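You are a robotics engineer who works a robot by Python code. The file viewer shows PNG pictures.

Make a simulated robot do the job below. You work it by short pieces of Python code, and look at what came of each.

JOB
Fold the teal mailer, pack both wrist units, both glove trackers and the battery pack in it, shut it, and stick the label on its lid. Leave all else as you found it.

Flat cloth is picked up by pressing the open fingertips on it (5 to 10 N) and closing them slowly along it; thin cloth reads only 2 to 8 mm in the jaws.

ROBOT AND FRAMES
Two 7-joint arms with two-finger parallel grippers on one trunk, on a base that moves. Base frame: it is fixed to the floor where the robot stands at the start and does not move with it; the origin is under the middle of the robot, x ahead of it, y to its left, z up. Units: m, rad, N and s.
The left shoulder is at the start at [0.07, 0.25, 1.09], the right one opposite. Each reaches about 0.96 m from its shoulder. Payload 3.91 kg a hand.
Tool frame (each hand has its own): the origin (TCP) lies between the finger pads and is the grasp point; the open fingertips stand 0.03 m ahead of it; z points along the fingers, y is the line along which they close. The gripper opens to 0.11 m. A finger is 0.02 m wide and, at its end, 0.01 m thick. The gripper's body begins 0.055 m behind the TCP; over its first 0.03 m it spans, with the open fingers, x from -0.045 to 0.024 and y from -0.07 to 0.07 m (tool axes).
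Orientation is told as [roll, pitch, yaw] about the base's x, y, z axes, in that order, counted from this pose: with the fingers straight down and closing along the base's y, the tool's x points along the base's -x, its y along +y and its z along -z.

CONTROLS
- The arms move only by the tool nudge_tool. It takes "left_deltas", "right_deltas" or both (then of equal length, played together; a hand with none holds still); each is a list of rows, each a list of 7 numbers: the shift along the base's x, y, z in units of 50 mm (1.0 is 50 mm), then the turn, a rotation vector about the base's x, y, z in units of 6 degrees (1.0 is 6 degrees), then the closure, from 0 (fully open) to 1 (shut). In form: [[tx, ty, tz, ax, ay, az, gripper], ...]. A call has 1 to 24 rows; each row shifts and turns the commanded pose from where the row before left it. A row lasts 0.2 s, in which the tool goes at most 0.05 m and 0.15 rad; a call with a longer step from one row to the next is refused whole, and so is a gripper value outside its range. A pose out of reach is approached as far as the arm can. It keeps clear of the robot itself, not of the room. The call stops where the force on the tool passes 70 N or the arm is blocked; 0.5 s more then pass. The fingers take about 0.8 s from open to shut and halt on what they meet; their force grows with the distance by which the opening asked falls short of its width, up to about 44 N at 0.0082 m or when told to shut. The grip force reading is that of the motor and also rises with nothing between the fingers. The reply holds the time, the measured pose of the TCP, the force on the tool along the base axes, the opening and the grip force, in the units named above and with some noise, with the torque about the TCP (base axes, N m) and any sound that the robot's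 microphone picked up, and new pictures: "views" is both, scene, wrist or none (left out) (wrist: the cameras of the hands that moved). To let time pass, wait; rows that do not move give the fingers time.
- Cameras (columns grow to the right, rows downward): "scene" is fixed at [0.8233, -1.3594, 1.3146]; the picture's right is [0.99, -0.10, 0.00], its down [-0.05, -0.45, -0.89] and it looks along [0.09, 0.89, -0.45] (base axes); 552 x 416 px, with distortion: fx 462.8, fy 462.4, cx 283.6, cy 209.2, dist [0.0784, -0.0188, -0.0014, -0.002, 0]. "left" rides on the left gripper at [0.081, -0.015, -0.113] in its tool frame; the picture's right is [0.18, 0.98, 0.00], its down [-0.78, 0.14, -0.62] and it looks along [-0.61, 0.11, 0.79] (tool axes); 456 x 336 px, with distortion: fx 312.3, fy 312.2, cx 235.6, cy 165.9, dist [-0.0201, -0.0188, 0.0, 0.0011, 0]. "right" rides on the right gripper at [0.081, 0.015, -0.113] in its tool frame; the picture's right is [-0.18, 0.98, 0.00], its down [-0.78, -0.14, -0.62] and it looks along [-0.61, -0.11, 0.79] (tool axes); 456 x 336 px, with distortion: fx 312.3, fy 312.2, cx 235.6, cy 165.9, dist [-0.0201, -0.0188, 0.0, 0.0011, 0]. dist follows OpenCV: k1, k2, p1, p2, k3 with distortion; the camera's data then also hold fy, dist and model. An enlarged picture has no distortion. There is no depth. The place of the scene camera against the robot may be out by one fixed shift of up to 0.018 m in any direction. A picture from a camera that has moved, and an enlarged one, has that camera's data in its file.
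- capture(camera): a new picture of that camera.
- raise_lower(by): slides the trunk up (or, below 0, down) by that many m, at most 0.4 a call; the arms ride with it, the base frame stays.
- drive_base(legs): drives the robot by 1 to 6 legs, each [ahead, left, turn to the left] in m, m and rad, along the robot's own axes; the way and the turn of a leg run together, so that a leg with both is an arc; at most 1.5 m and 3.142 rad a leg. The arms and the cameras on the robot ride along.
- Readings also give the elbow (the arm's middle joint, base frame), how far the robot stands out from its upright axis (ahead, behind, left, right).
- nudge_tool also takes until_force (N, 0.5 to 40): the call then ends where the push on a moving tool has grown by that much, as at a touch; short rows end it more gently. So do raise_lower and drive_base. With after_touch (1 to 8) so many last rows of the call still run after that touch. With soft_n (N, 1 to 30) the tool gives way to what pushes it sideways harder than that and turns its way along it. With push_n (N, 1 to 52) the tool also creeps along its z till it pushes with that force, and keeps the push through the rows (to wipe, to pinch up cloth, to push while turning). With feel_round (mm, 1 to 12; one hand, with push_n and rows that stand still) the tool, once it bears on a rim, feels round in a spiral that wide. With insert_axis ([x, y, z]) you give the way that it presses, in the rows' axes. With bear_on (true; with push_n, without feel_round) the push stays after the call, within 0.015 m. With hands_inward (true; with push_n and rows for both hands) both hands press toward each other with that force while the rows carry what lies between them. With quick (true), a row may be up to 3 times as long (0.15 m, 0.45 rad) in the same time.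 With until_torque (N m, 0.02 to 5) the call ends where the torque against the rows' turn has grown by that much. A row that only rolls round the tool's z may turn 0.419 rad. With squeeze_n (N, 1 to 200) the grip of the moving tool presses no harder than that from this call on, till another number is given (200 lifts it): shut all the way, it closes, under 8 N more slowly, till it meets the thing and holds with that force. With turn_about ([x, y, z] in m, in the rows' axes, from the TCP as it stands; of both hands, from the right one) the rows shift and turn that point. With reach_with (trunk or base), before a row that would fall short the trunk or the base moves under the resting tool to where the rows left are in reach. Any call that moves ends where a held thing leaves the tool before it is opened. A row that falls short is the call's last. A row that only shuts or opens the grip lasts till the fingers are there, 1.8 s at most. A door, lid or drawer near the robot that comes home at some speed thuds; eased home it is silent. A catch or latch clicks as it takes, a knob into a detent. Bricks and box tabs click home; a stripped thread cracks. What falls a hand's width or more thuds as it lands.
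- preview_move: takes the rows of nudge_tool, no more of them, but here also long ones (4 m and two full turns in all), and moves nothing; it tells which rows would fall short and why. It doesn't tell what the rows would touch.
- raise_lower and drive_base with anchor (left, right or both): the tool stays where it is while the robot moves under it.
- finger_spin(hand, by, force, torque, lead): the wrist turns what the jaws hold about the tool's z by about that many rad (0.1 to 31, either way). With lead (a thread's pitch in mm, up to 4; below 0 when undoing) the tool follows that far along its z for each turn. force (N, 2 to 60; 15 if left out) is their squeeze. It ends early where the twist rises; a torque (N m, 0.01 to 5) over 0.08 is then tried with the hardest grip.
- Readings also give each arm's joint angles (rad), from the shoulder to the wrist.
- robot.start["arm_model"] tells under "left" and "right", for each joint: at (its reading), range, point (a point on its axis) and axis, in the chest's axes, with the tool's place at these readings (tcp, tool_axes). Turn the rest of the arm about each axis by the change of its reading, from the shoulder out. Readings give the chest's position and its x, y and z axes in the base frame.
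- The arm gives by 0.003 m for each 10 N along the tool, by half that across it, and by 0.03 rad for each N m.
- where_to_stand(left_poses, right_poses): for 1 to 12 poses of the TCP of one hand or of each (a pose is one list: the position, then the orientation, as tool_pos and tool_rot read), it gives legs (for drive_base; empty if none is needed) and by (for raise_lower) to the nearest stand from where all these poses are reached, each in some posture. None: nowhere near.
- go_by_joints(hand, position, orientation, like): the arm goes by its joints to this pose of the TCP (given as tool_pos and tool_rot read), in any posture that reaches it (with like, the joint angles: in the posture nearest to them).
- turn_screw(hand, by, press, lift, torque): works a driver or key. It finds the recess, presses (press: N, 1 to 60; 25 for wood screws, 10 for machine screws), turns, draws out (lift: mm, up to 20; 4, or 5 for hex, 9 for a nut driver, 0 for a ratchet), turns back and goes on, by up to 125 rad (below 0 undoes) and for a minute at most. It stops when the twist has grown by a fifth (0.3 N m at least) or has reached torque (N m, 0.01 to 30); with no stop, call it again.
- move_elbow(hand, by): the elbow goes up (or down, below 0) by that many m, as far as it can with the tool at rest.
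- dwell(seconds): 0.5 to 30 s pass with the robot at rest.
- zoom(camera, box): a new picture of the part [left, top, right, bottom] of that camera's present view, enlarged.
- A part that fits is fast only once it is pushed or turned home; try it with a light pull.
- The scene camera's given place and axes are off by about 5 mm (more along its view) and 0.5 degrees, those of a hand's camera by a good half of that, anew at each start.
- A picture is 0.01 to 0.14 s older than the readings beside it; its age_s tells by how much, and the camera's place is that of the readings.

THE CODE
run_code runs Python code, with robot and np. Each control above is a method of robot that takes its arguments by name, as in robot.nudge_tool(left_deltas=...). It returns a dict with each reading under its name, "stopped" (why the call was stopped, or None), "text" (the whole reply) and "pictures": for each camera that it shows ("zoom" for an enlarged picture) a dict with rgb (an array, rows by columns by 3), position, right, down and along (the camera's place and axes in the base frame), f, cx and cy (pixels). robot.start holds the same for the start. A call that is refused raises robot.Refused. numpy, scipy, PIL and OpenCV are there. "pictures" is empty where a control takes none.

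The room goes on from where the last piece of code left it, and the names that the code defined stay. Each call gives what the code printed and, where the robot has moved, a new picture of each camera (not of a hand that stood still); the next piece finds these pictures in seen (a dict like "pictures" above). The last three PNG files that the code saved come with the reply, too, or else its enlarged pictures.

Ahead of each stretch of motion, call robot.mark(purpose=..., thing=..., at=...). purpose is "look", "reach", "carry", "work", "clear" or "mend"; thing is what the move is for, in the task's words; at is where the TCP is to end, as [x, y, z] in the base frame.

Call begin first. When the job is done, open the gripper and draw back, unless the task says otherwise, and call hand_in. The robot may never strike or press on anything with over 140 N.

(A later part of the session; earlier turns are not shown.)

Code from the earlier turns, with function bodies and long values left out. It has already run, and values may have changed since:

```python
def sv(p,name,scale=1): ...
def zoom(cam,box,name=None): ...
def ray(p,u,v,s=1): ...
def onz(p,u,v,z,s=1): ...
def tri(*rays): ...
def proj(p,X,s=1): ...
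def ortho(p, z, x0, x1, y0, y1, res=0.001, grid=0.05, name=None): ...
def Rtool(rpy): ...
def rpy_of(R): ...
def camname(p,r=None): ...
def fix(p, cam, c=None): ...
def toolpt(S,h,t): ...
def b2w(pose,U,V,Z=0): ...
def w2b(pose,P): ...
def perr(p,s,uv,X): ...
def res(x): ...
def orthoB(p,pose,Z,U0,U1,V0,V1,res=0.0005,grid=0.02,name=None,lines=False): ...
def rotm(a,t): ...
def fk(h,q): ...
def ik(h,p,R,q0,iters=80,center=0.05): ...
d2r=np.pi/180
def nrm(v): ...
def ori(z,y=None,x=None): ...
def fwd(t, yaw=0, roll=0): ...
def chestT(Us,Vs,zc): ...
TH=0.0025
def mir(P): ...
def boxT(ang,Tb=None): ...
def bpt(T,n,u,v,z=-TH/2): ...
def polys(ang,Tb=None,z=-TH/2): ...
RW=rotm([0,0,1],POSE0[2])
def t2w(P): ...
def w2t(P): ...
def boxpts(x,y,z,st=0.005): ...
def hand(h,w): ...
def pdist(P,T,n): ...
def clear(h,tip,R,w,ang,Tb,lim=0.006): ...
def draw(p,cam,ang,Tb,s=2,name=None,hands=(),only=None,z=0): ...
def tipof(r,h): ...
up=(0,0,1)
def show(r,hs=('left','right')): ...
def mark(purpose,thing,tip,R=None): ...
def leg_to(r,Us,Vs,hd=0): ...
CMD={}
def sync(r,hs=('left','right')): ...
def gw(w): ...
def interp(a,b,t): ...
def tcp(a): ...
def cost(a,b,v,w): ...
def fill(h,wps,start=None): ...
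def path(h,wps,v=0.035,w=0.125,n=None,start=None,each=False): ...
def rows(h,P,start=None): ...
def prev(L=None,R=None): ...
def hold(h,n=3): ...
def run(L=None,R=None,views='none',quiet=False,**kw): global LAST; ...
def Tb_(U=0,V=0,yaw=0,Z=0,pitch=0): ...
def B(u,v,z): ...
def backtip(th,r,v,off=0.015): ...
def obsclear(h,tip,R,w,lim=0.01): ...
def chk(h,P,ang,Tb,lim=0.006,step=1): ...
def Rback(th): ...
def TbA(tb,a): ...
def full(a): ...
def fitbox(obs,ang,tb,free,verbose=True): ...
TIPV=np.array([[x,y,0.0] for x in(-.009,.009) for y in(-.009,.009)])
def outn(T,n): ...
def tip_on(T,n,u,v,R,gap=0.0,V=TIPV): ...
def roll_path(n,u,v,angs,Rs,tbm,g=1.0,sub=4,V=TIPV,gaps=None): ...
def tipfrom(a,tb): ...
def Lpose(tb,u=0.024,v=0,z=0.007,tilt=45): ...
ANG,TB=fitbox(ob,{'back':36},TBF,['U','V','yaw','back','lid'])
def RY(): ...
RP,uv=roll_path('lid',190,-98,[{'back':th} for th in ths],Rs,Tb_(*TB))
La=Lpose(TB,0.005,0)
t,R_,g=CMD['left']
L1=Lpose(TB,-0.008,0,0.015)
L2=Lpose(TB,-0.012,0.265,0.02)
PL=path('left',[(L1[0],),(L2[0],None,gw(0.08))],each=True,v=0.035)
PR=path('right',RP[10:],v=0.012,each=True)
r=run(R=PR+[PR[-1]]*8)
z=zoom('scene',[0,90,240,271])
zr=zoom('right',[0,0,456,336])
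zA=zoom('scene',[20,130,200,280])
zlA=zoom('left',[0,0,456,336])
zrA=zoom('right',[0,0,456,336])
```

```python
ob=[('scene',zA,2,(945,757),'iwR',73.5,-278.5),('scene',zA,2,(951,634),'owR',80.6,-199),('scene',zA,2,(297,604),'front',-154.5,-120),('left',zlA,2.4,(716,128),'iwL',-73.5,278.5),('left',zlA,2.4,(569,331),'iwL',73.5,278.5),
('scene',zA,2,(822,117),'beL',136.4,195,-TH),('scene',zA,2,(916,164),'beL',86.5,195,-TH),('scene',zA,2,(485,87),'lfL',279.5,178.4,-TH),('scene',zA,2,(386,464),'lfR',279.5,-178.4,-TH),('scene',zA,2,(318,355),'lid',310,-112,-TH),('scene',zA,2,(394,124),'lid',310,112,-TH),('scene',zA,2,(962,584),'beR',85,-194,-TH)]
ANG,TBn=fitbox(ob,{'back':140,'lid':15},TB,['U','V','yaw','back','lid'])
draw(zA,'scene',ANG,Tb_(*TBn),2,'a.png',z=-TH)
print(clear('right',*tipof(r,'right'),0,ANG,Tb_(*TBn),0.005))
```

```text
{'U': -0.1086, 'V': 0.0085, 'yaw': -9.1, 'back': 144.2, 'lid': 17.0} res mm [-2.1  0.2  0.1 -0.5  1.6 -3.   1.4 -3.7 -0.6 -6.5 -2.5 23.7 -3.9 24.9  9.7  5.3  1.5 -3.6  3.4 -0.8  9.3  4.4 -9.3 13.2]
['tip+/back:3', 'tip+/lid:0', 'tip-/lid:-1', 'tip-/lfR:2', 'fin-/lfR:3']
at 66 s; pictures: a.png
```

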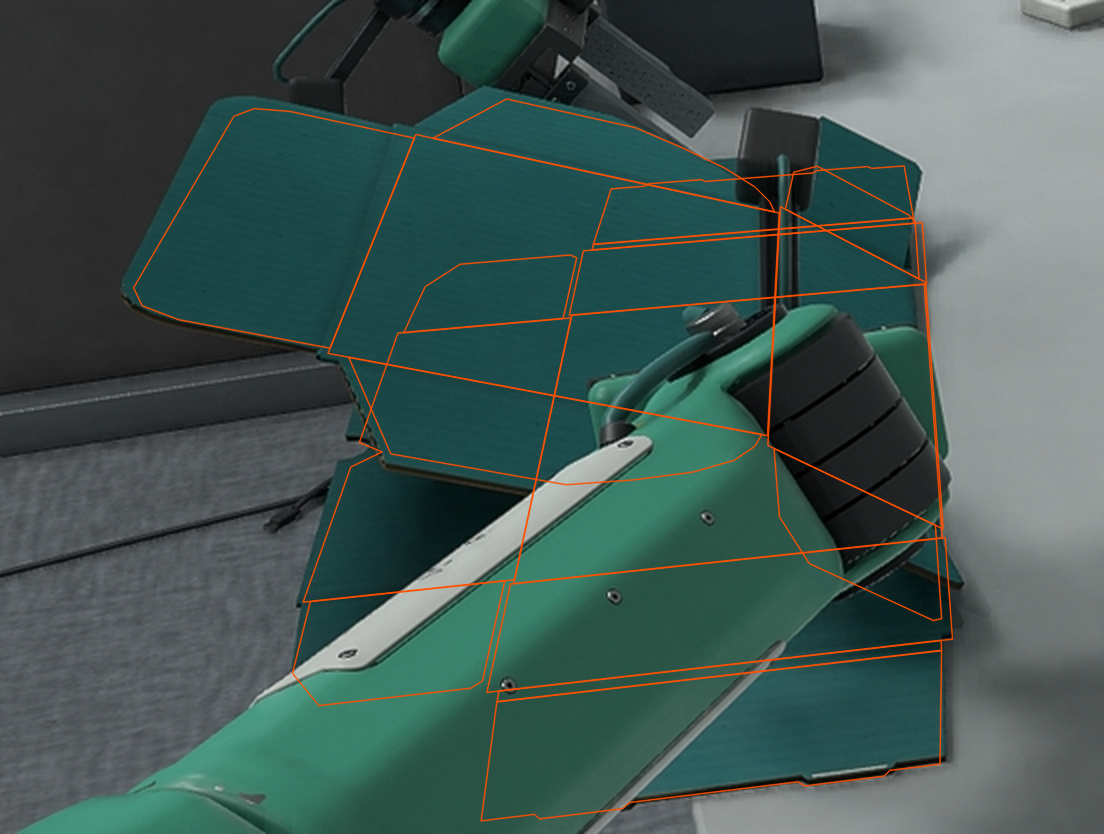

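```python
def TbA(tb,a):
    M=Tb_(*tb,a.get('pitch',0))
    for key,v in(('r2',0.2025),('r1',0.123)):
        R=rotm([1,0,0],-a.get(key,0)*d2r);p=np.array([0,v,-TH/2]);Q=np.eye(4);Q[:3,:3]=R;Q[:3,3]=p-R@p;M=M@Q
    return M
ANG,TBn=fitbox(ob,{'back':140,'lid':15},TB,['U','V','yaw','back','lid','beL','beR','pitch'])
draw(zA,'scene',ANG,TbA(TBn,ANG),2,'a.png',z=-TH);draw(zlA,'left',ANG,TbA(TBn,ANG),2.4,'b.png')
print(clear('right',*tipof(r,'right'),0,ANG,TbA(TBn,ANG),0.005))
```

```text
{'U': -0.112, 'V': 0.0062, 'yaw': -8.0, 'back': 144.3, 'lid': 13.7, 'beL': -20.7, 'beR': -10.5, 'pitch': 2.4} res mm [-0.1 -2.2  0.5 -3.4  1.   4.4  0.4 -8.1 -1.3 -2.1  0.7  0.8  1.   0.3 -0.1  2.4 -0.8 -4.2 -0.5 -2.   0.7  1.6 -2.8 -0.8]
['tip+/back:0', 'tip+/lid:-1', 'tip-/back:2', 'tip-/lid:-1', 'tip-/lfR:1', 'fin-/lfR:2', 'body/beR:-0']
at 66 s; pictures: a.png, b.png
```

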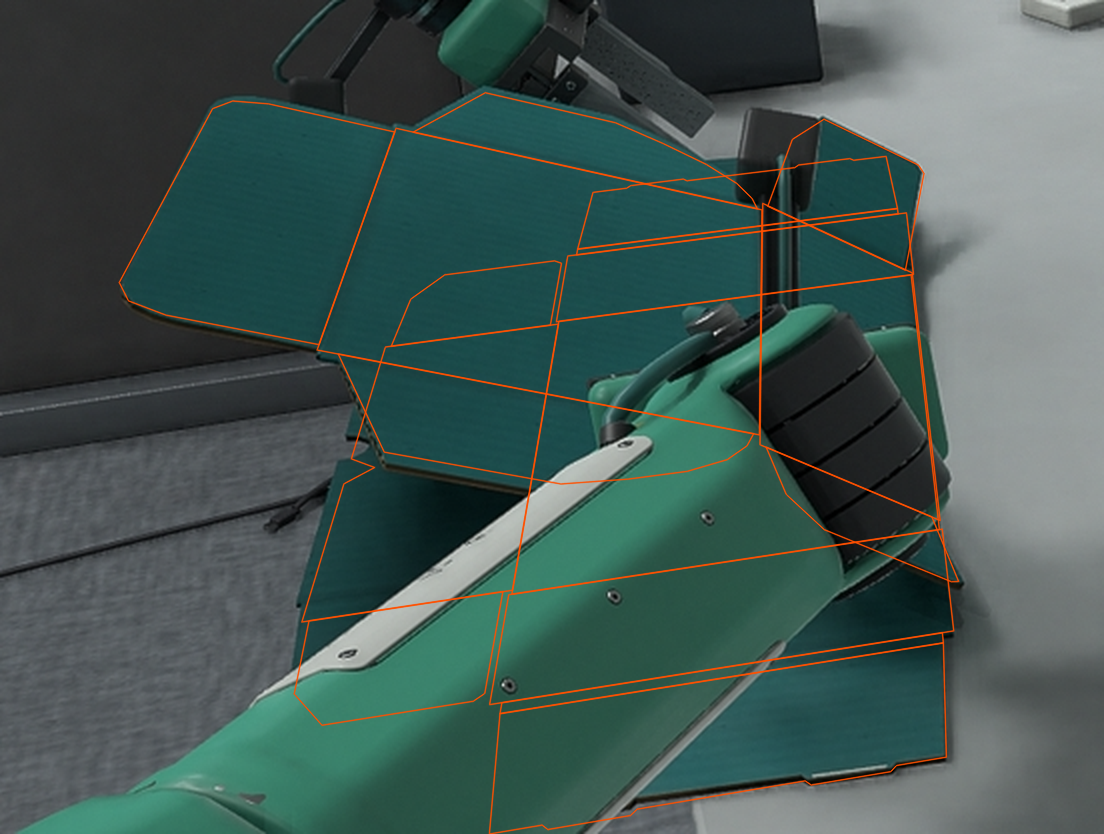

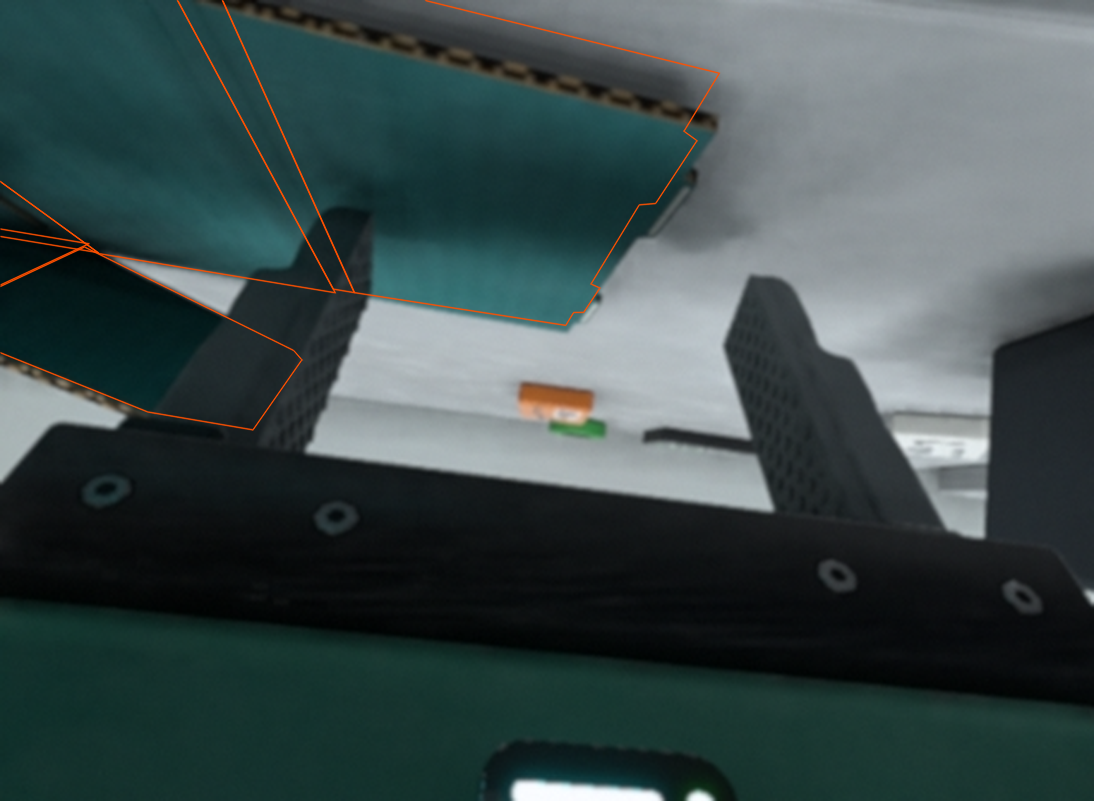

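```python
tip,R_=tipof(r,'right')
PR=path('right',[(tip+[0.002,0,0.003],),(RP[10][0]+[-0.006,0,-0.001],RP[10][1])],v=0.007,each=True)
r=run(R=PR+[PR[-1]]*2)
for i in range(3):
    r=robot.dwell(seconds=2);LAST=r;print(r['time'],RW.T@np.array(r['right_mean force']))
z=zoom('scene',[20,70,220,221]);draw(z,'scene',{'back':136,'lid':2},Tb_(-0.11,0.008,-8.3),2,'a.png',z=-TH)
```

```text
t 68.0 stopped: None
left tip(T,mm) [-89.4 272.   20.6] z [ 0.7  -0.09 -0.71] x [-0.71  0.08 -0.7 ] F [-0.4  0.1  0.7] M [-0.03  0.01 -0.02] w 0.0798 gf 0.0 q [ 1.09  1.34 -1.58  2.23  0.41 -0.86  1.25]
right tip(T,mm) [-103.9  -90.5   70.3] z [-0.14  0.95 -0.28] x [-0.04  0.28  0.96] F [-0.4  0.3  1.1] M [0.02 0.01 0.01] w 0.0 gf 33.9 q [ 0.86  0.7  -1.12  1.67 -0.89  0.92 -1.35]
left meanF [0.07 0.17 0.14]
right meanF [ 0.05 -0.07  1.33]
70.0 [0.1389 0.085  1.53  ]
72.0 [0.1581 0.0794 1.3   ]
74.0 [ 0.0232 -0.1003  1.22  ]
at 74 s; pictures: scene, right, a.png
```

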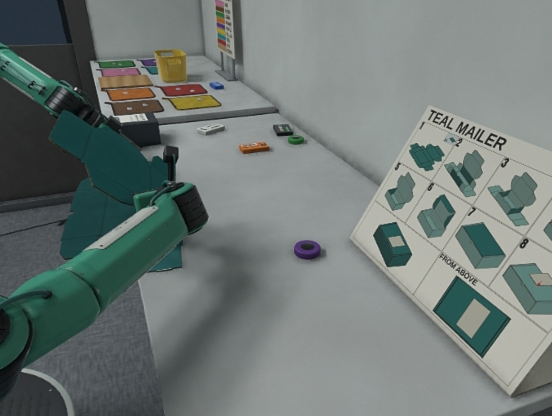

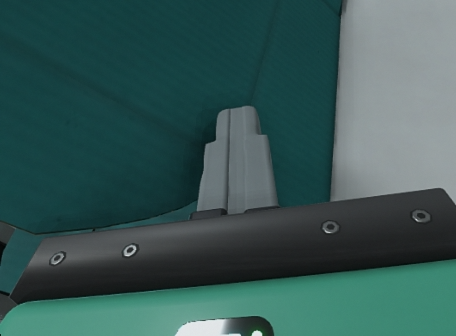

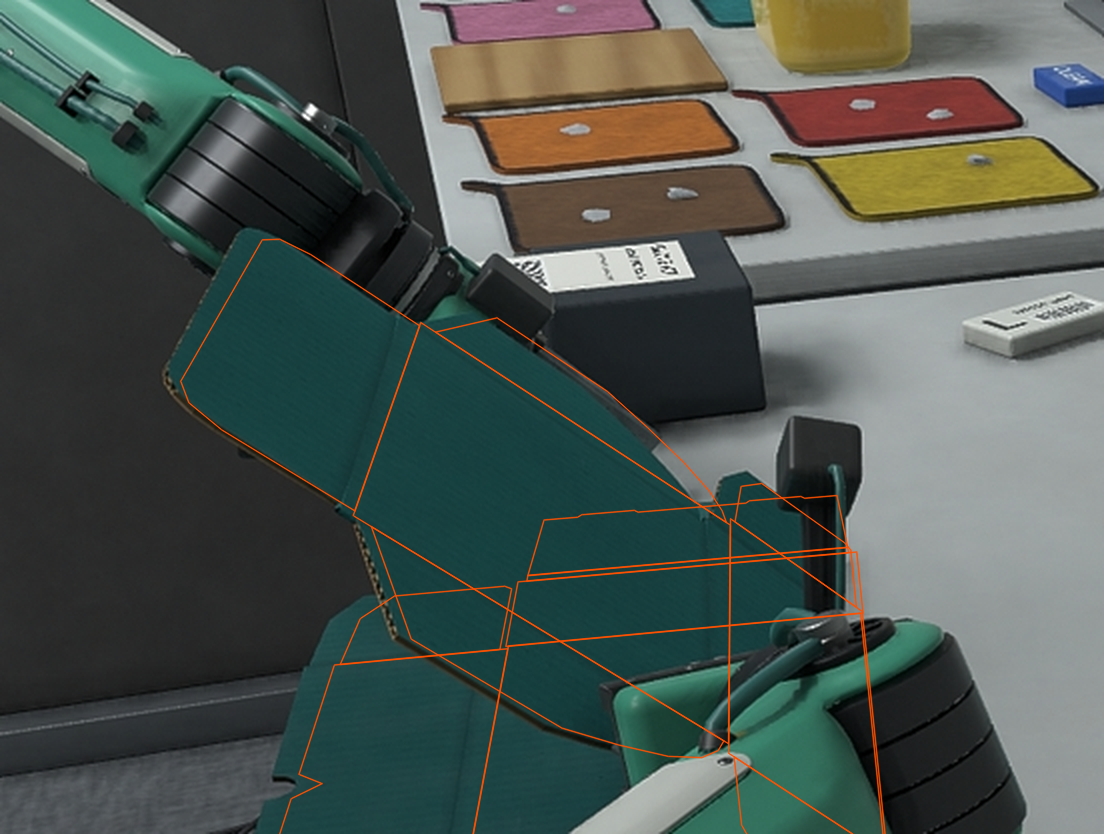

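```python
zl=zoom('left',[0,0,456,336]);zB=zoom('scene',[40,170,200,290]);sv(zB,'a.png',2);sv(zl,'b.png',2.4)
```

```text
at 74 s; pictures: a.png, b.png
```

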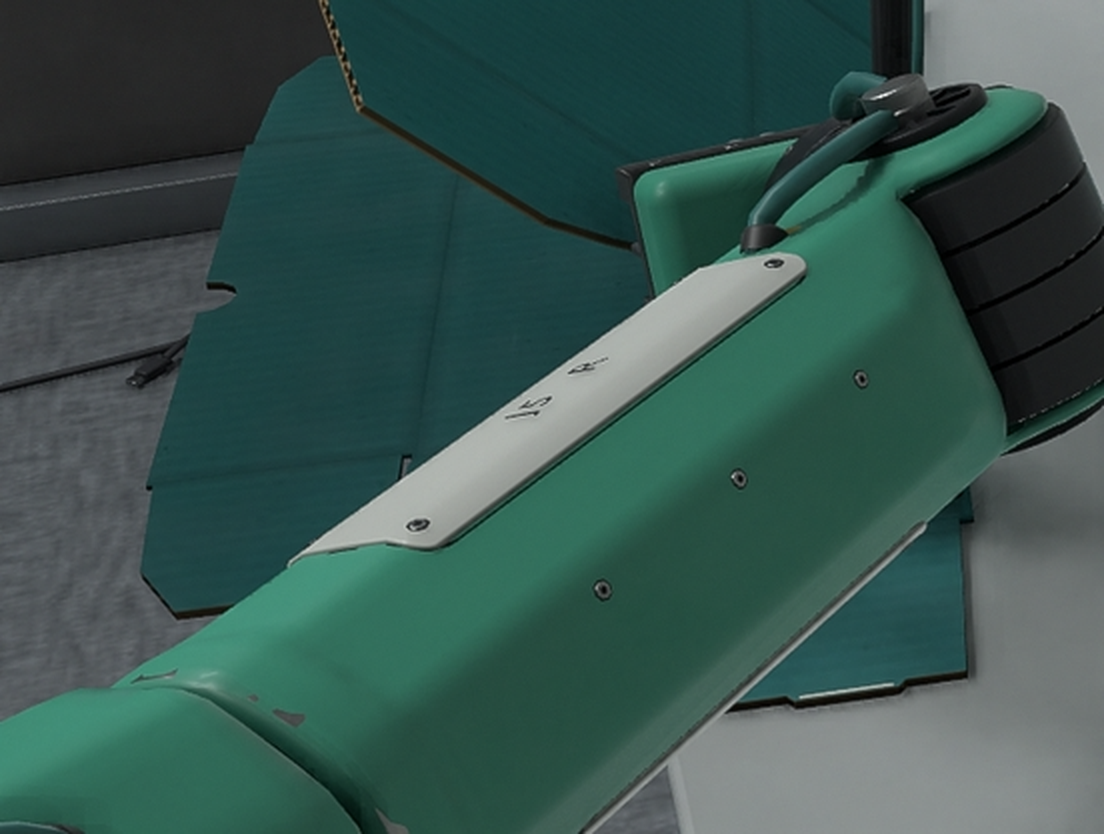

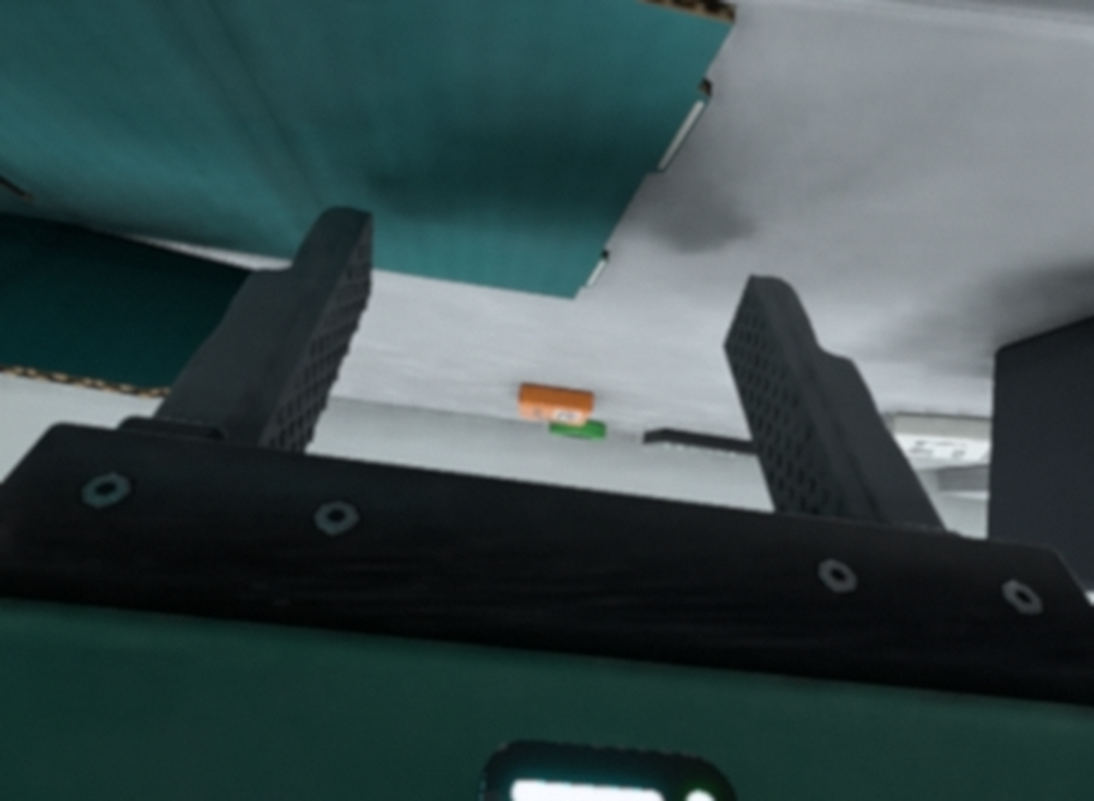

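```python
ob=[('scene',zB,2,(966,670),'iwR',73.5,-278.5),('scene',zB,2,(973,517),'owR',80.6,-199),('scene',zB,2,(146,485),'front',-154.5,-120),('scene',zB,2,(141,572),'feR',-149.5,-171),('scene',zB,2,(246,145),'front',-154.5,120),('scene',zB,2,(279,87),'feL',-149.5,171),
('left',zl,2.4,(735,22),'iwL',-73.5,278.5),('left',zl,2.4,(574,297),'iwL',73.5,278.5),('scene',zB,2,(363,104),'lfR',279.5,-178.4,-TH),('scene',z,2,(405,318),'lid',310,112,-TH),('scene',z,2,(704,515),'back',154.5,120,-TH),('scene',z,2,(747,472),'beL',136.4,195,-TH)]
ANG,TB=fitbox(ob,{'back':134,'lid':2},[-0.12,0.008,-8,0],['U','V','yaw','back','lid','beL','pitch','front'])
tip,R_=tipof(r,'right');T=boxT(ANG,TbA(TB,ANG));W=TIPV@R_.T;k=np.argmin(W@outn(T,'lid'));c=np.linalg.inv(T['lid'])@np.append(tip+W[k],1);print('contact',c)
```

```text
{'U': -0.119, 'V': 0.0063, 'yaw': -7.2, 'back': 134.6, 'lid': 1.9, 'beL': -6.2, 'pitch': 0.2, 'front': 0.4} res mm [-0.1  0.2 -0.1 -0.5  0.1 -0.3 -0.9  0.4  0.6  0.1  0.1 -0.1  0.6 -1.2 -0.1  0.7  1.   0.1 -2.2 -0.6  1.6  1.8  0.2  0.2]
contact [ 0.1644 -0.0992 -0.0028  1.    ]
at 74 s; pictures: none, as the robot has not moved
```

```python
ths=[135,125,115,105,95,85,75]
RP,uv=roll_path('lid',164.4,-99.2,[{'back':th,'lid':1 if th>120 else 0} for th in ths],[RY()@Rback(th) for th in ths],Tb_(*TB))
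mark('work','teal mailer back wall',RP[-1][0],RP[-1][1])
PR=path('right',RP[1:],v=0.016,each=True)
r=run(R=PR+[PR[-1]]*6)
z=zoom('scene',[50,50,270,216]);draw(z,'scene',{'back':80},Tb_(*TB),2,'a.png')
zr=zoom('right',[0,0,456,336]);draw(zr,'right',{'back':80},Tb_(*TB),2.4,'b.png')
```

```text
t 77.1 stopped: None
left tip(T,mm) [-89.3 272.1  20.2] z [ 0.7  -0.09 -0.71] x [-0.71  0.08 -0.7 ] F [ 0.1  0.5 -0.3] M [ 0.04  0.03 -0.02] w 0.0798 gf 0.0 q [ 1.09  1.34 -1.58  2.23  0.41 -0.86  1.25]
right tip(T,mm) [ -17.8 -100.2   87.4] z [-0.3   0.94 -0.18] x [-0.05  0.17  0.98] F [-0.  -1.2 -0.1] M [-0.03  0.01 -0.01] w 0.0 gf 33.9 q [ 0.97  0.48 -1.05  1.18 -0.75  1.33 -1.55]
left meanF [-0.2   0.12 -0.13]
right meanF [ 0.11 -0.23 -0.23]
at 77 s; pictures: scene, right, a.png, b.png
```

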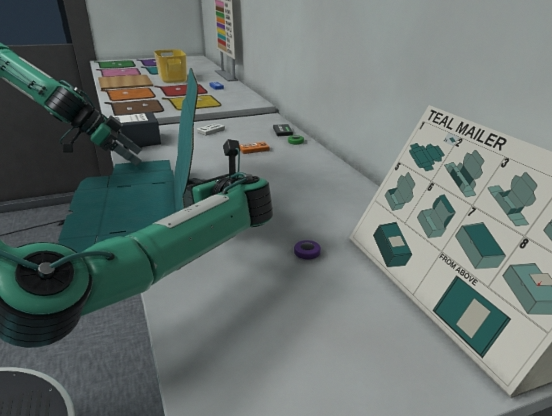

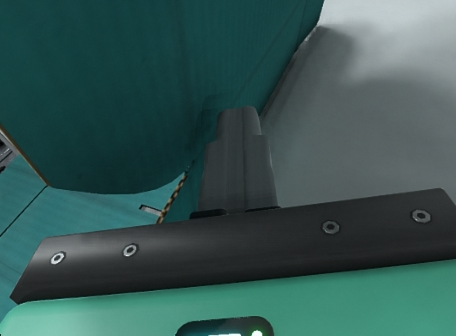

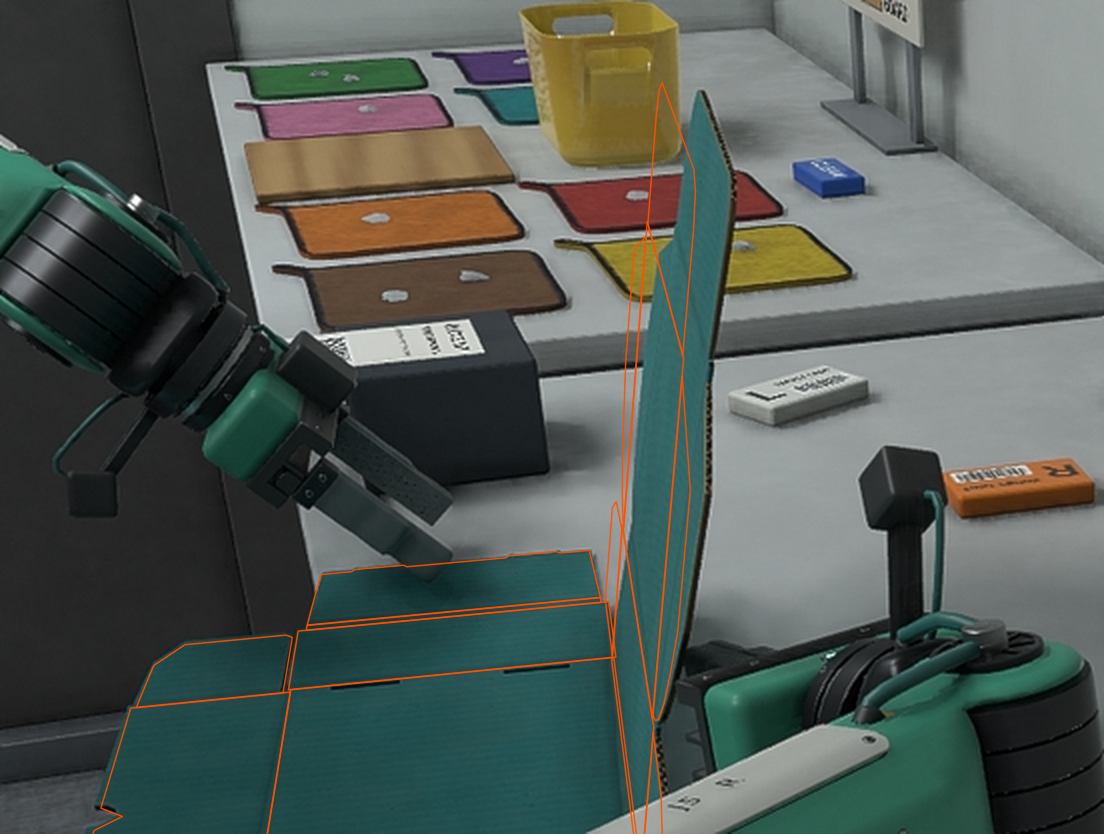

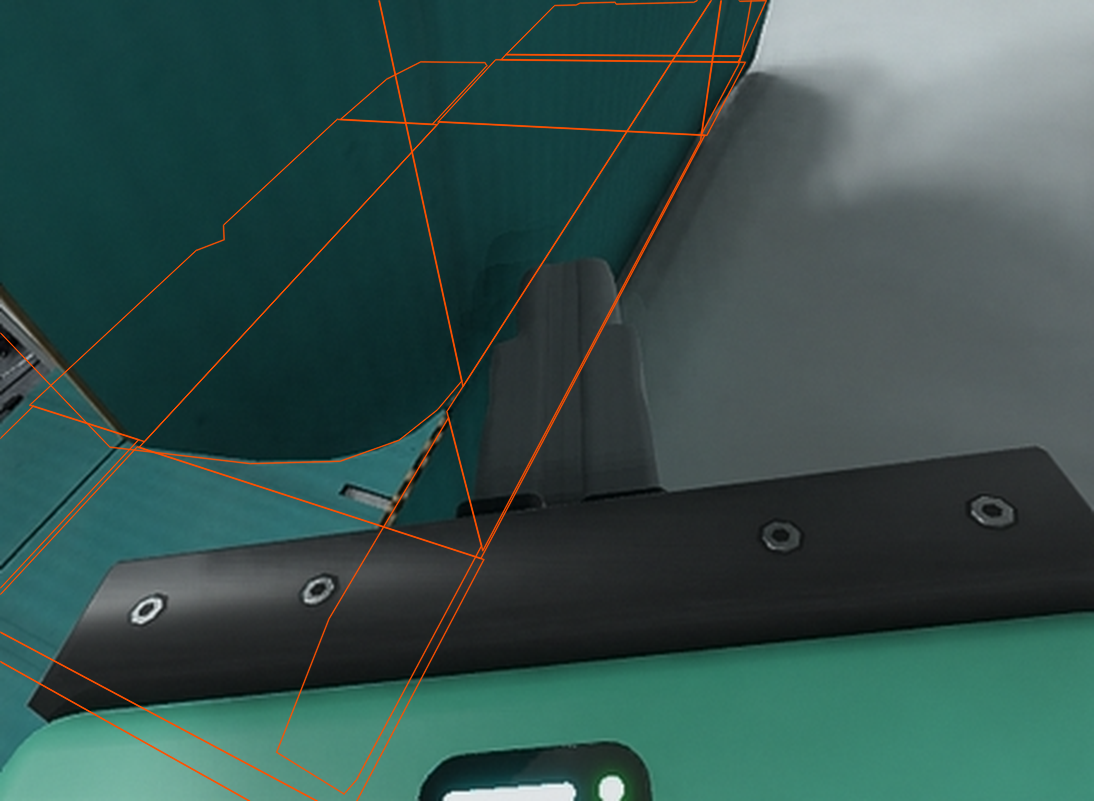

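```python
ob=[('scene',z,2,(660,254),'lfL',279.5,178.4),('scene',z,2,(709,362),'lid',310,-112),('scene',z,2,(656,724),'back',154.5,-120),('scene',z,2,(698,91),'tuck',378.5,89),('right',zr,2.4,(447,412),'back',153,-120,-TH),('right',zr,2.4,(124,437),'lfR',222,-178.4,-TH)]
ANG,_=fitbox(ob,{'back':80,'lid':-4},TB,['back','lid','lfR','tuck'])
print(clear('right',*tipof(r,'right'),0,ANG,Tb_(*TB),0.012))
z=zoom('scene',[150,120,210,215]);draw(z,'scene',ANG,Tb_(*TB),2,'a.png')
zl=zoom('left',[0,0,456,336]);draw(zl,'left',ANG,Tb_(*TB),2.4,'b.png')
```

```text
{'back': 80.3, 'lid': -5.1, 'lfR': 5.4, 'tuck': 1.4} res mm [-3.1 -0.8  2.4  0.1 -1.6  1.1  0.2 -1.3  1.9  1.3 -0.6  1.3]
['tip-/lid:4', 'tip-/lfR:10', 'fin-/lid:9', 'fin-/lfR:8', 'body/lfR:11']
at 77 s; pictures: a.png, b.png
```

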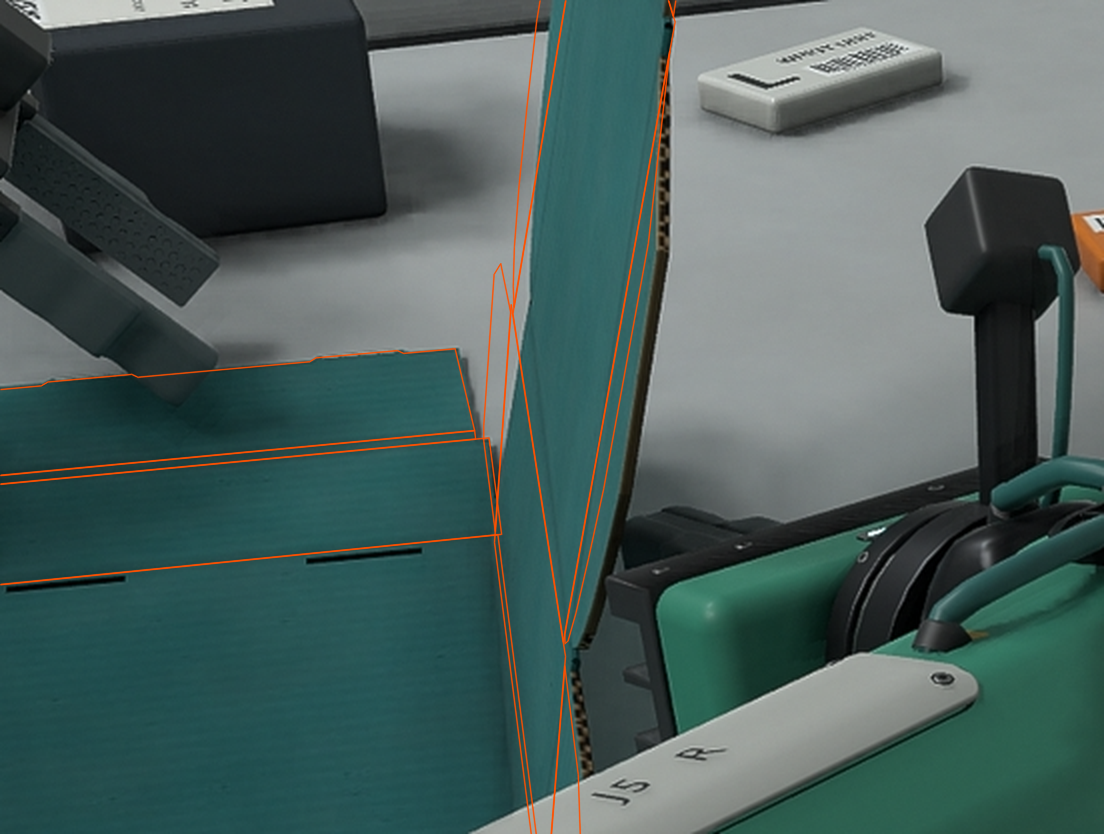

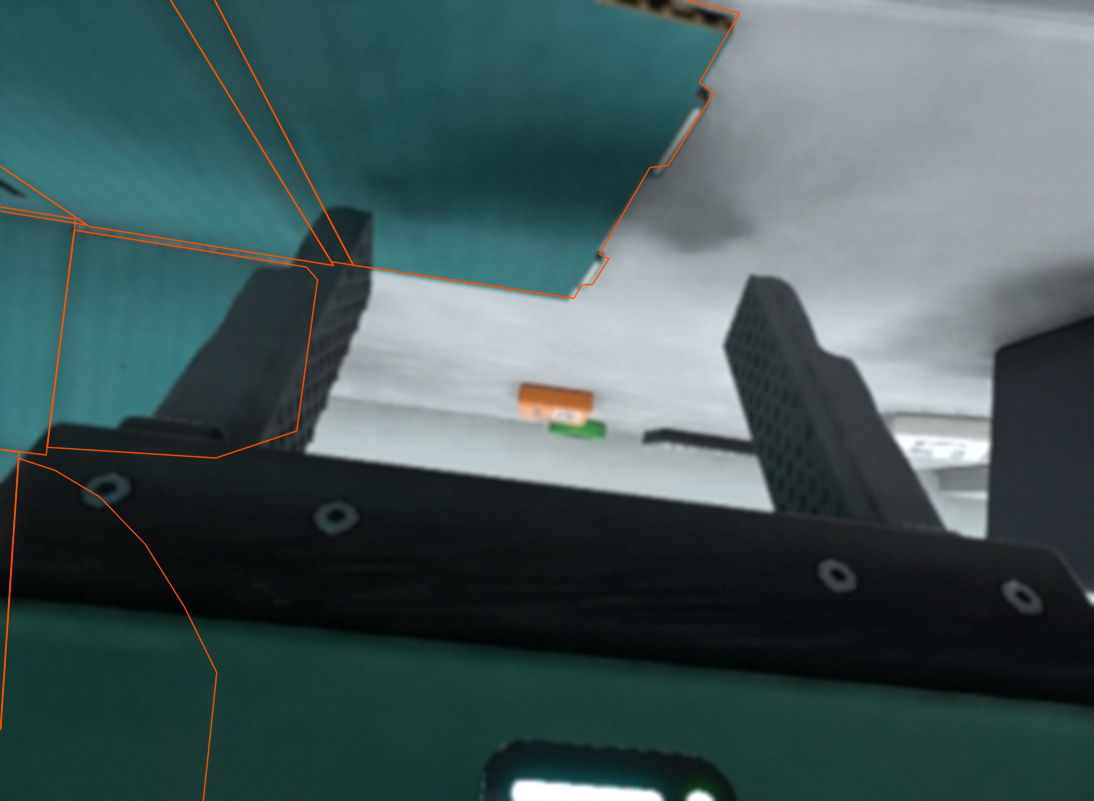

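```python
ANG={'back':79,'lid':-3}
def Lv(u,v,z=0.0,w=0.06,roll=0): return (B(u,v,z),RY()@fwd(0,0,roll),gw(w))
La=Lv(0.005,0.06)
PL=path('left',[(B(0.0,0.2,0.04),None),(La[0]+[0,0,0.02],La[1],La[2]),(La[0]+[0,0,0.004],)],each=False,v=0.035)
chk('left',PL[:-1],ANG,Tb_(*TB));print(len(PL))
als=[0,20,40,60,80,100,120,138,155]
def Rear(al,sx=1,sy=1,dn=28):
    yaw=np.interp(al,[0,90,155],[32,0,-12])*d2r
    d=np.array([-np.sin(yaw)*sx*np.cos(dn*d2r),np.cos(yaw)*sy*np.cos(dn*d2r),-np.sin(dn*d2r)]);return RY()@ori(d,x=up)
angs=[dict(ANG,beR=al,back=np.interp(al,[0,20,90,155],[79,85,80,73])) for al in als]
RP,uv=roll_path('beR',104,-180,angs,[Rear(a) for a in als],Tb_(*TB));print(uv)
for a,p in zip(angs,RP):
    print(a['beR'],np.round(p[0],3),clear('right',p[0],p[1],0,a,Tb_(*TB),0.005),obsclear('right',p[0],p[1],0))
pre=(RP[0][0]+RY()@[0.012,0,0.004],RP[0][1])
PR0=path('right',[(B(0.125,-0.15,0.05),),pre],v=0.025,each=True);chk('right',PR0,ANG,Tb_(*TB))
prev(L=PL,R=PR0+path('right',RP,start=PR0[-1],each=True))
```

```text
9
[ 107.1814 -162.2854]
0 [-0.047 -0.183  0.015] ['tip-/beR:-1', 'fin-/beR:5'] []
20 [-0.07  -0.178  0.017] ['tip-/beR:-1'] []
40 [-0.086 -0.167  0.019] ['tip+/beR:4', 'tip-/beR:-1'] []
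60 [-0.097 -0.151  0.022] ['tip+/beR:2', 'tip-/beR:-1'] []
80 [-0.102 -0.132  0.024] ['tip+/beR:0', 'tip-/beR:-1'] []
100 [-0.1   -0.115  0.026] ['tip+/beR:-1', 'tip-/beR:1'] []
120 [-0.092 -0.101  0.026] ['tip+/beR:-1', 'tip-/beR:3'] []
138 [-0.082 -0.091  0.025] ['tip+/beR:-1'] []
155 [-0.07  -0.085  0.023] ['tip+/beR:-1'] []
every row is in reach
at 77 s; pictures: scene
```

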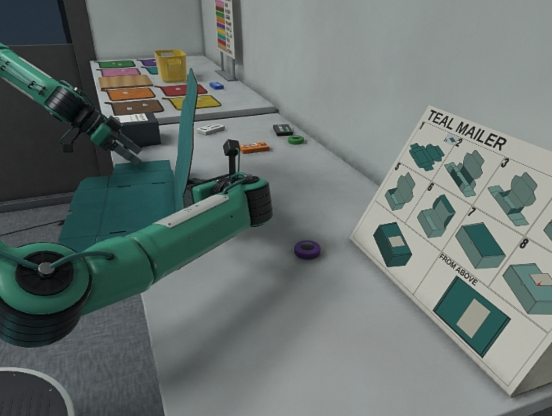

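```python
RP,uv=roll_path('beR',106,-184,angs,[Rear(a) for a in als],Tb_(*TB))
pre=(RP[0][0]+RY()@[0.012,0,0.003],RP[0][1])
PR0=path('right',[(B(0.125,-0.15,0.05),),pre],v=0.025,each=True)
PL2=PL+path('left',[(La[0]+[0,0,-0.008],)],start=PL[-1],v=0.004)
mark('work','teal mailer (hold it down)',La[0],La[1])
r=run(L=PL2+[PL2[-1]]*2,R=PR0)
zl=zoom('left',[0,0,456,336]);draw(zl,'left',ANG,Tb_(*TB),2.4,'c.png')
mark('work','teal mailer right back ear',RP[-1][0],RP[-1][1])
PR=path('right',RP,v=0.014,w=0.1,each=True)
r=run(R=PR+[PR[-1]]*3)
z=zoom('scene',[50,50,270,290]);draw(z,'scene',angs[-1],Tb_(*TB),2,'a.png')
zr=zoom('right',[0,0,456,336]);draw(zr,'right',angs[-1],Tb_(*TB),2.4,'b.png')
```

```text
t 81.4 stopped: None
left tip(T,mm) [-106.7   65.2    1.3] z [-0. -0. -1.] x [-0.99  0.13  0.  ] F [-0.5  3.1 21.8] M [ 0.04  0.01 -0.04] w 0.0606 gf 2.6 q [ 1.3   0.65 -1.56  1.86  1.32 -1.49  1.11]
right tip(T,mm) [ -37.4 -188.9   19.8] z [-0.37  0.8  -0.47] x [-0.2   0.42  0.88] F [0.3 0.  0.4] M [-0.01  0.01  0.  ] w 0.0 gf 33.8 q [ 1.02  0.59 -1.17  1.18 -0.92  1.46 -1.64]
left meanF [-1.36  2.41 22.15]
right meanF [-0.    0.18 -0.02]
t 85.5 stopped: None
left tip(T,mm) [-106.7   65.2    1.3] z [-0. -0. -1.] x [-0.99  0.13  0.  ] F [-0.9  2.7 21.2] M [ 0.05 -0.02 -0.02] w 0.0606 gf 2.4 q [ 1.3   0.65 -1.56  1.86  1.32 -1.49  1.11]
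right tip(T,mm) [-71.1 -80.7  26.9] z [ 0.29  0.84 -0.47] x [0.15 0.44 0.88] F [-0.2 -0.1  0.8] M [0.01 0.02 0.02] w 0.0 gf 34.3 q [ 0.99  0.76 -1.4   1.85 -1.66  0.4  -0.44]
left meanF [-0.95  2.32 21.36]
right meanF [-0.5  -0.7   0.35]
at 86 s; pictures: scene, right, left, c.png, a.png, b.png
```

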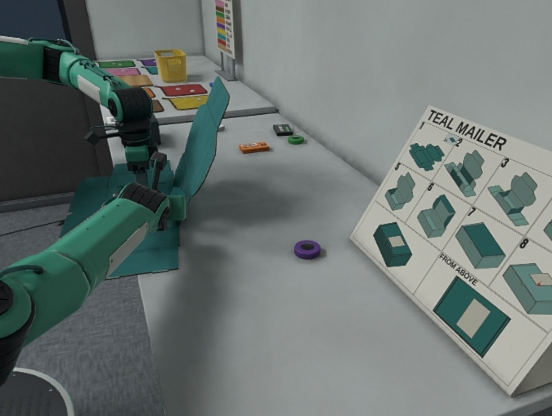

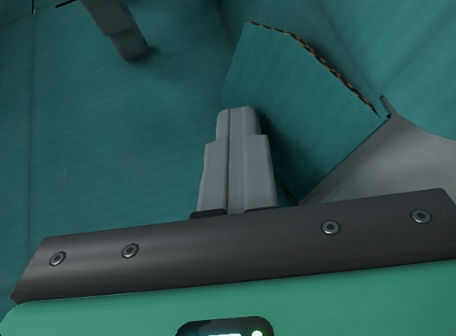

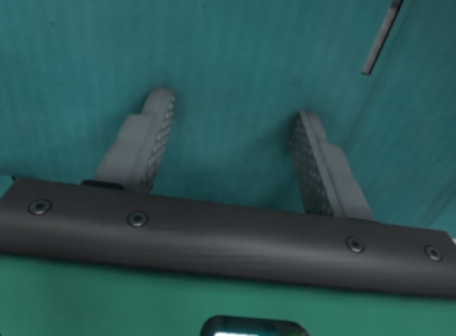

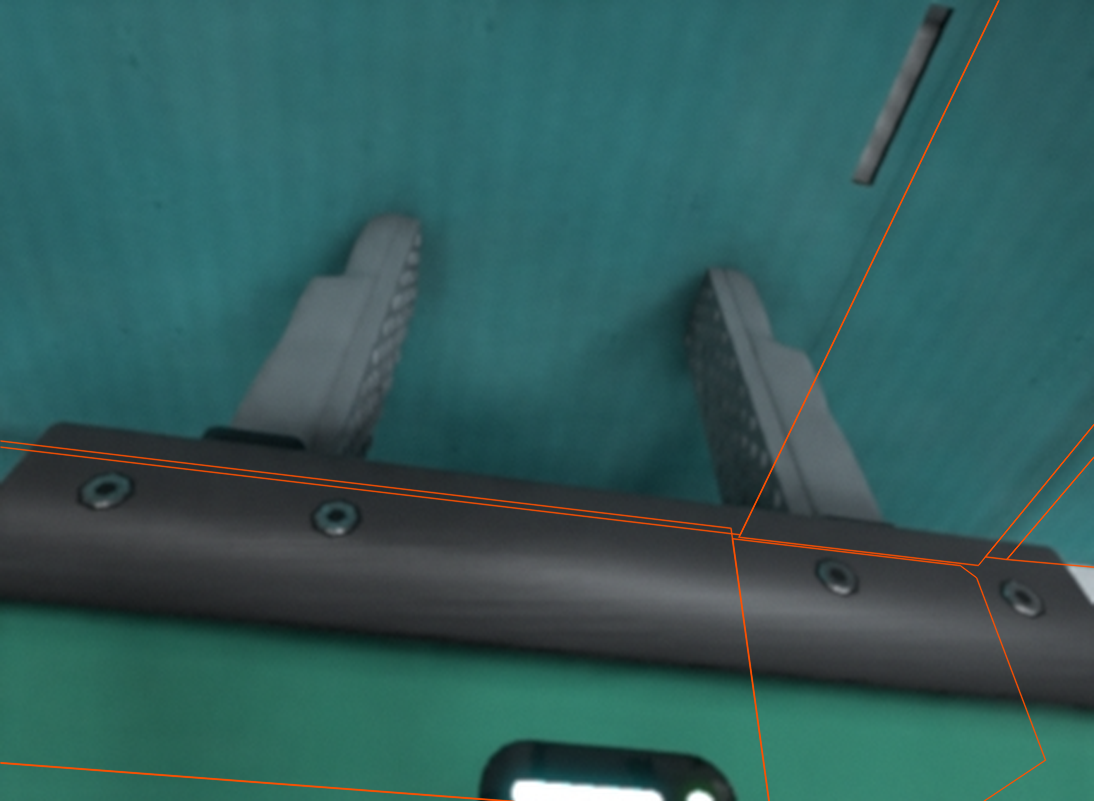

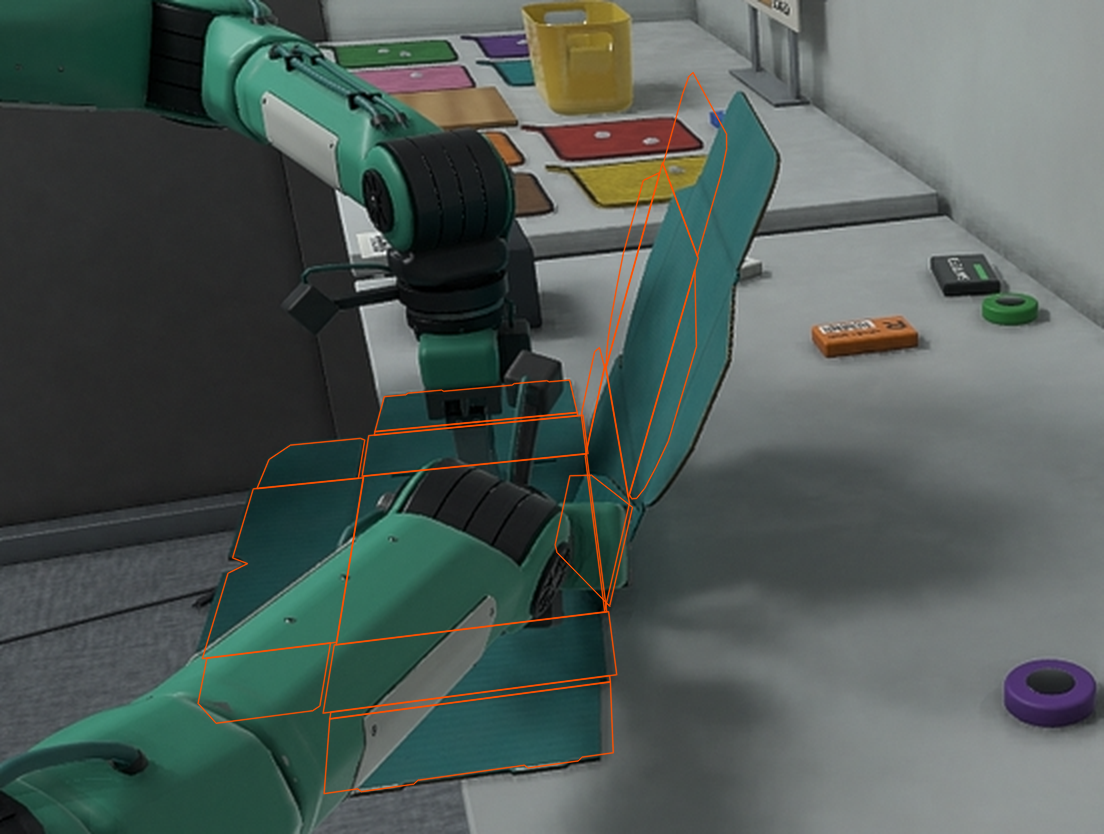

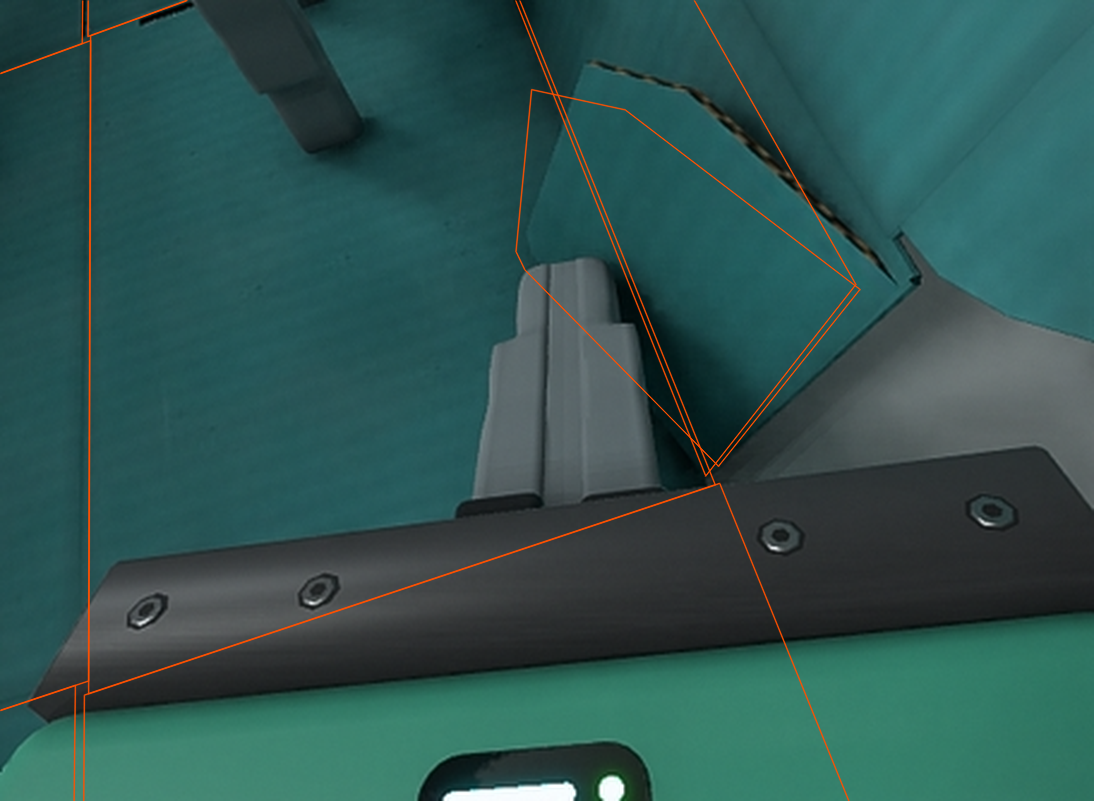

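```python
ob=[('right',zr,2.4,(586,62),'beR',136.4,-195,-TH),('right',zr,2.4,(686,94),'beR',148.6,-171,-TH),('right',zr,2.4,(526,234),'beR',86.5,-195,-TH),('right',zr,2.4,(920,277),'back',154.5,-120,-TH/2),('right',zr,2.4,(897,233),'lid',156,-112,-TH/2),('right',zr,2.4,(1003,315),'lfR',180,-152),('scene',z,2,(601,755),'iwR',73.5,-278.5),('scene',z,2,(230,554),'front',-154.5,11),('scene',z,2,(568,380),'iwL',73.5,278.5),('scene',z,2,(739,279),'lid',310,-112),('left',zl,2.4,(853,180),'base',-26,113.5),('left',zl,2.4,(930,5),'base',-58,113.5)]
ob=[o for o in ob if o[3]!=(1003,315)]
A1,TB=fitbox(ob,{'back':63,'beR':150,'lid':-3},TB,['U','V','yaw','back','lid','beR'])
draw(zr,'right',A1,Tb_(*TB),2.4,'b.png',z=-TH)
```

```text
{'U': -0.1212, 'V': 0.0068, 'yaw': -7.8, 'back': 62.5, 'lid': 2.0, 'beR': 159.8} res mm [ 0.4  1.   0.4  0.3 -0.2  0.5 -0.5  1.2  0.3  0.8  1.4 -0.6 -0.6  1.6  1.4 -0.3  0.5 -3.1  2.6 -0.   2.8 -0.1]
at 86 s; pictures: b.png
```

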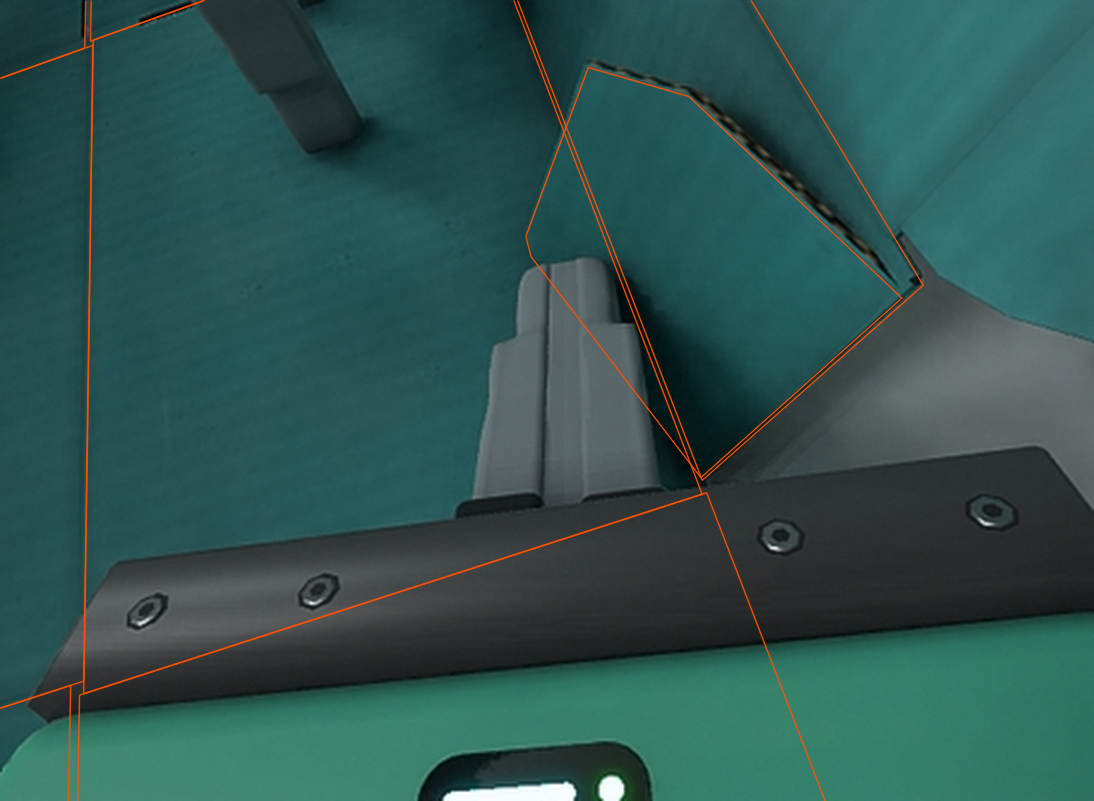

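```python
PR=path('right',[(RP[7][0]+[-0.003,0,0.002],),(RP[6][0]+[-0.005,0,0.002],),(RP[5][0]+[-0.006,-0.003,0.002],),(B(0.0,-0.165,0.03),RY()@ori((0.25,0.85,-0.47),x=up))],v=0.022,each=True)
mark('clear','teal mailer right back ear',PR[-1][0],PR[-1][1])
r=run(R=PR+[PR[-1]]*2)
A1={'back':78,'lid':-2,'beR':92}
z=zoom('scene',[50,50,270,290]);draw(z,'scene',A1,Tb_(*TB),2,'a.png')
zr=zoom('right',[0,0,456,336]);draw(zr,'right',A1,Tb_(*TB),2.4,'b.png',z=-TH)
```

```text
t 87.2 stopped: None
left tip(T,mm) [-106.6   65.1    1.3] z [-0. -0. -1.] x [-0.99  0.13  0.  ] F [-1.8  2.7 22.5] M [ 0.02 -0.01 -0.02] w 0.0606 gf 2.3 q [ 1.3   0.65 -1.56  1.86  1.32 -1.49  1.11]
right tip(T,mm) [-143.  -156.1   31.4] z [ 0.36  0.81 -0.47] x [0.19 0.43 0.88] F [-0.  -0.5 -0.4] M [-0.02  0.02  0.  ] w 0.0 gf 34.1 q [ 0.85  1.02 -1.36  2.12 -1.91  0.34 -0.21]
left meanF [-1.27  3.41 21.09]
right meanF [ 0.03 -0.07  0.31]
at 87 s; pictures: scene, right, a.png, b.png
```

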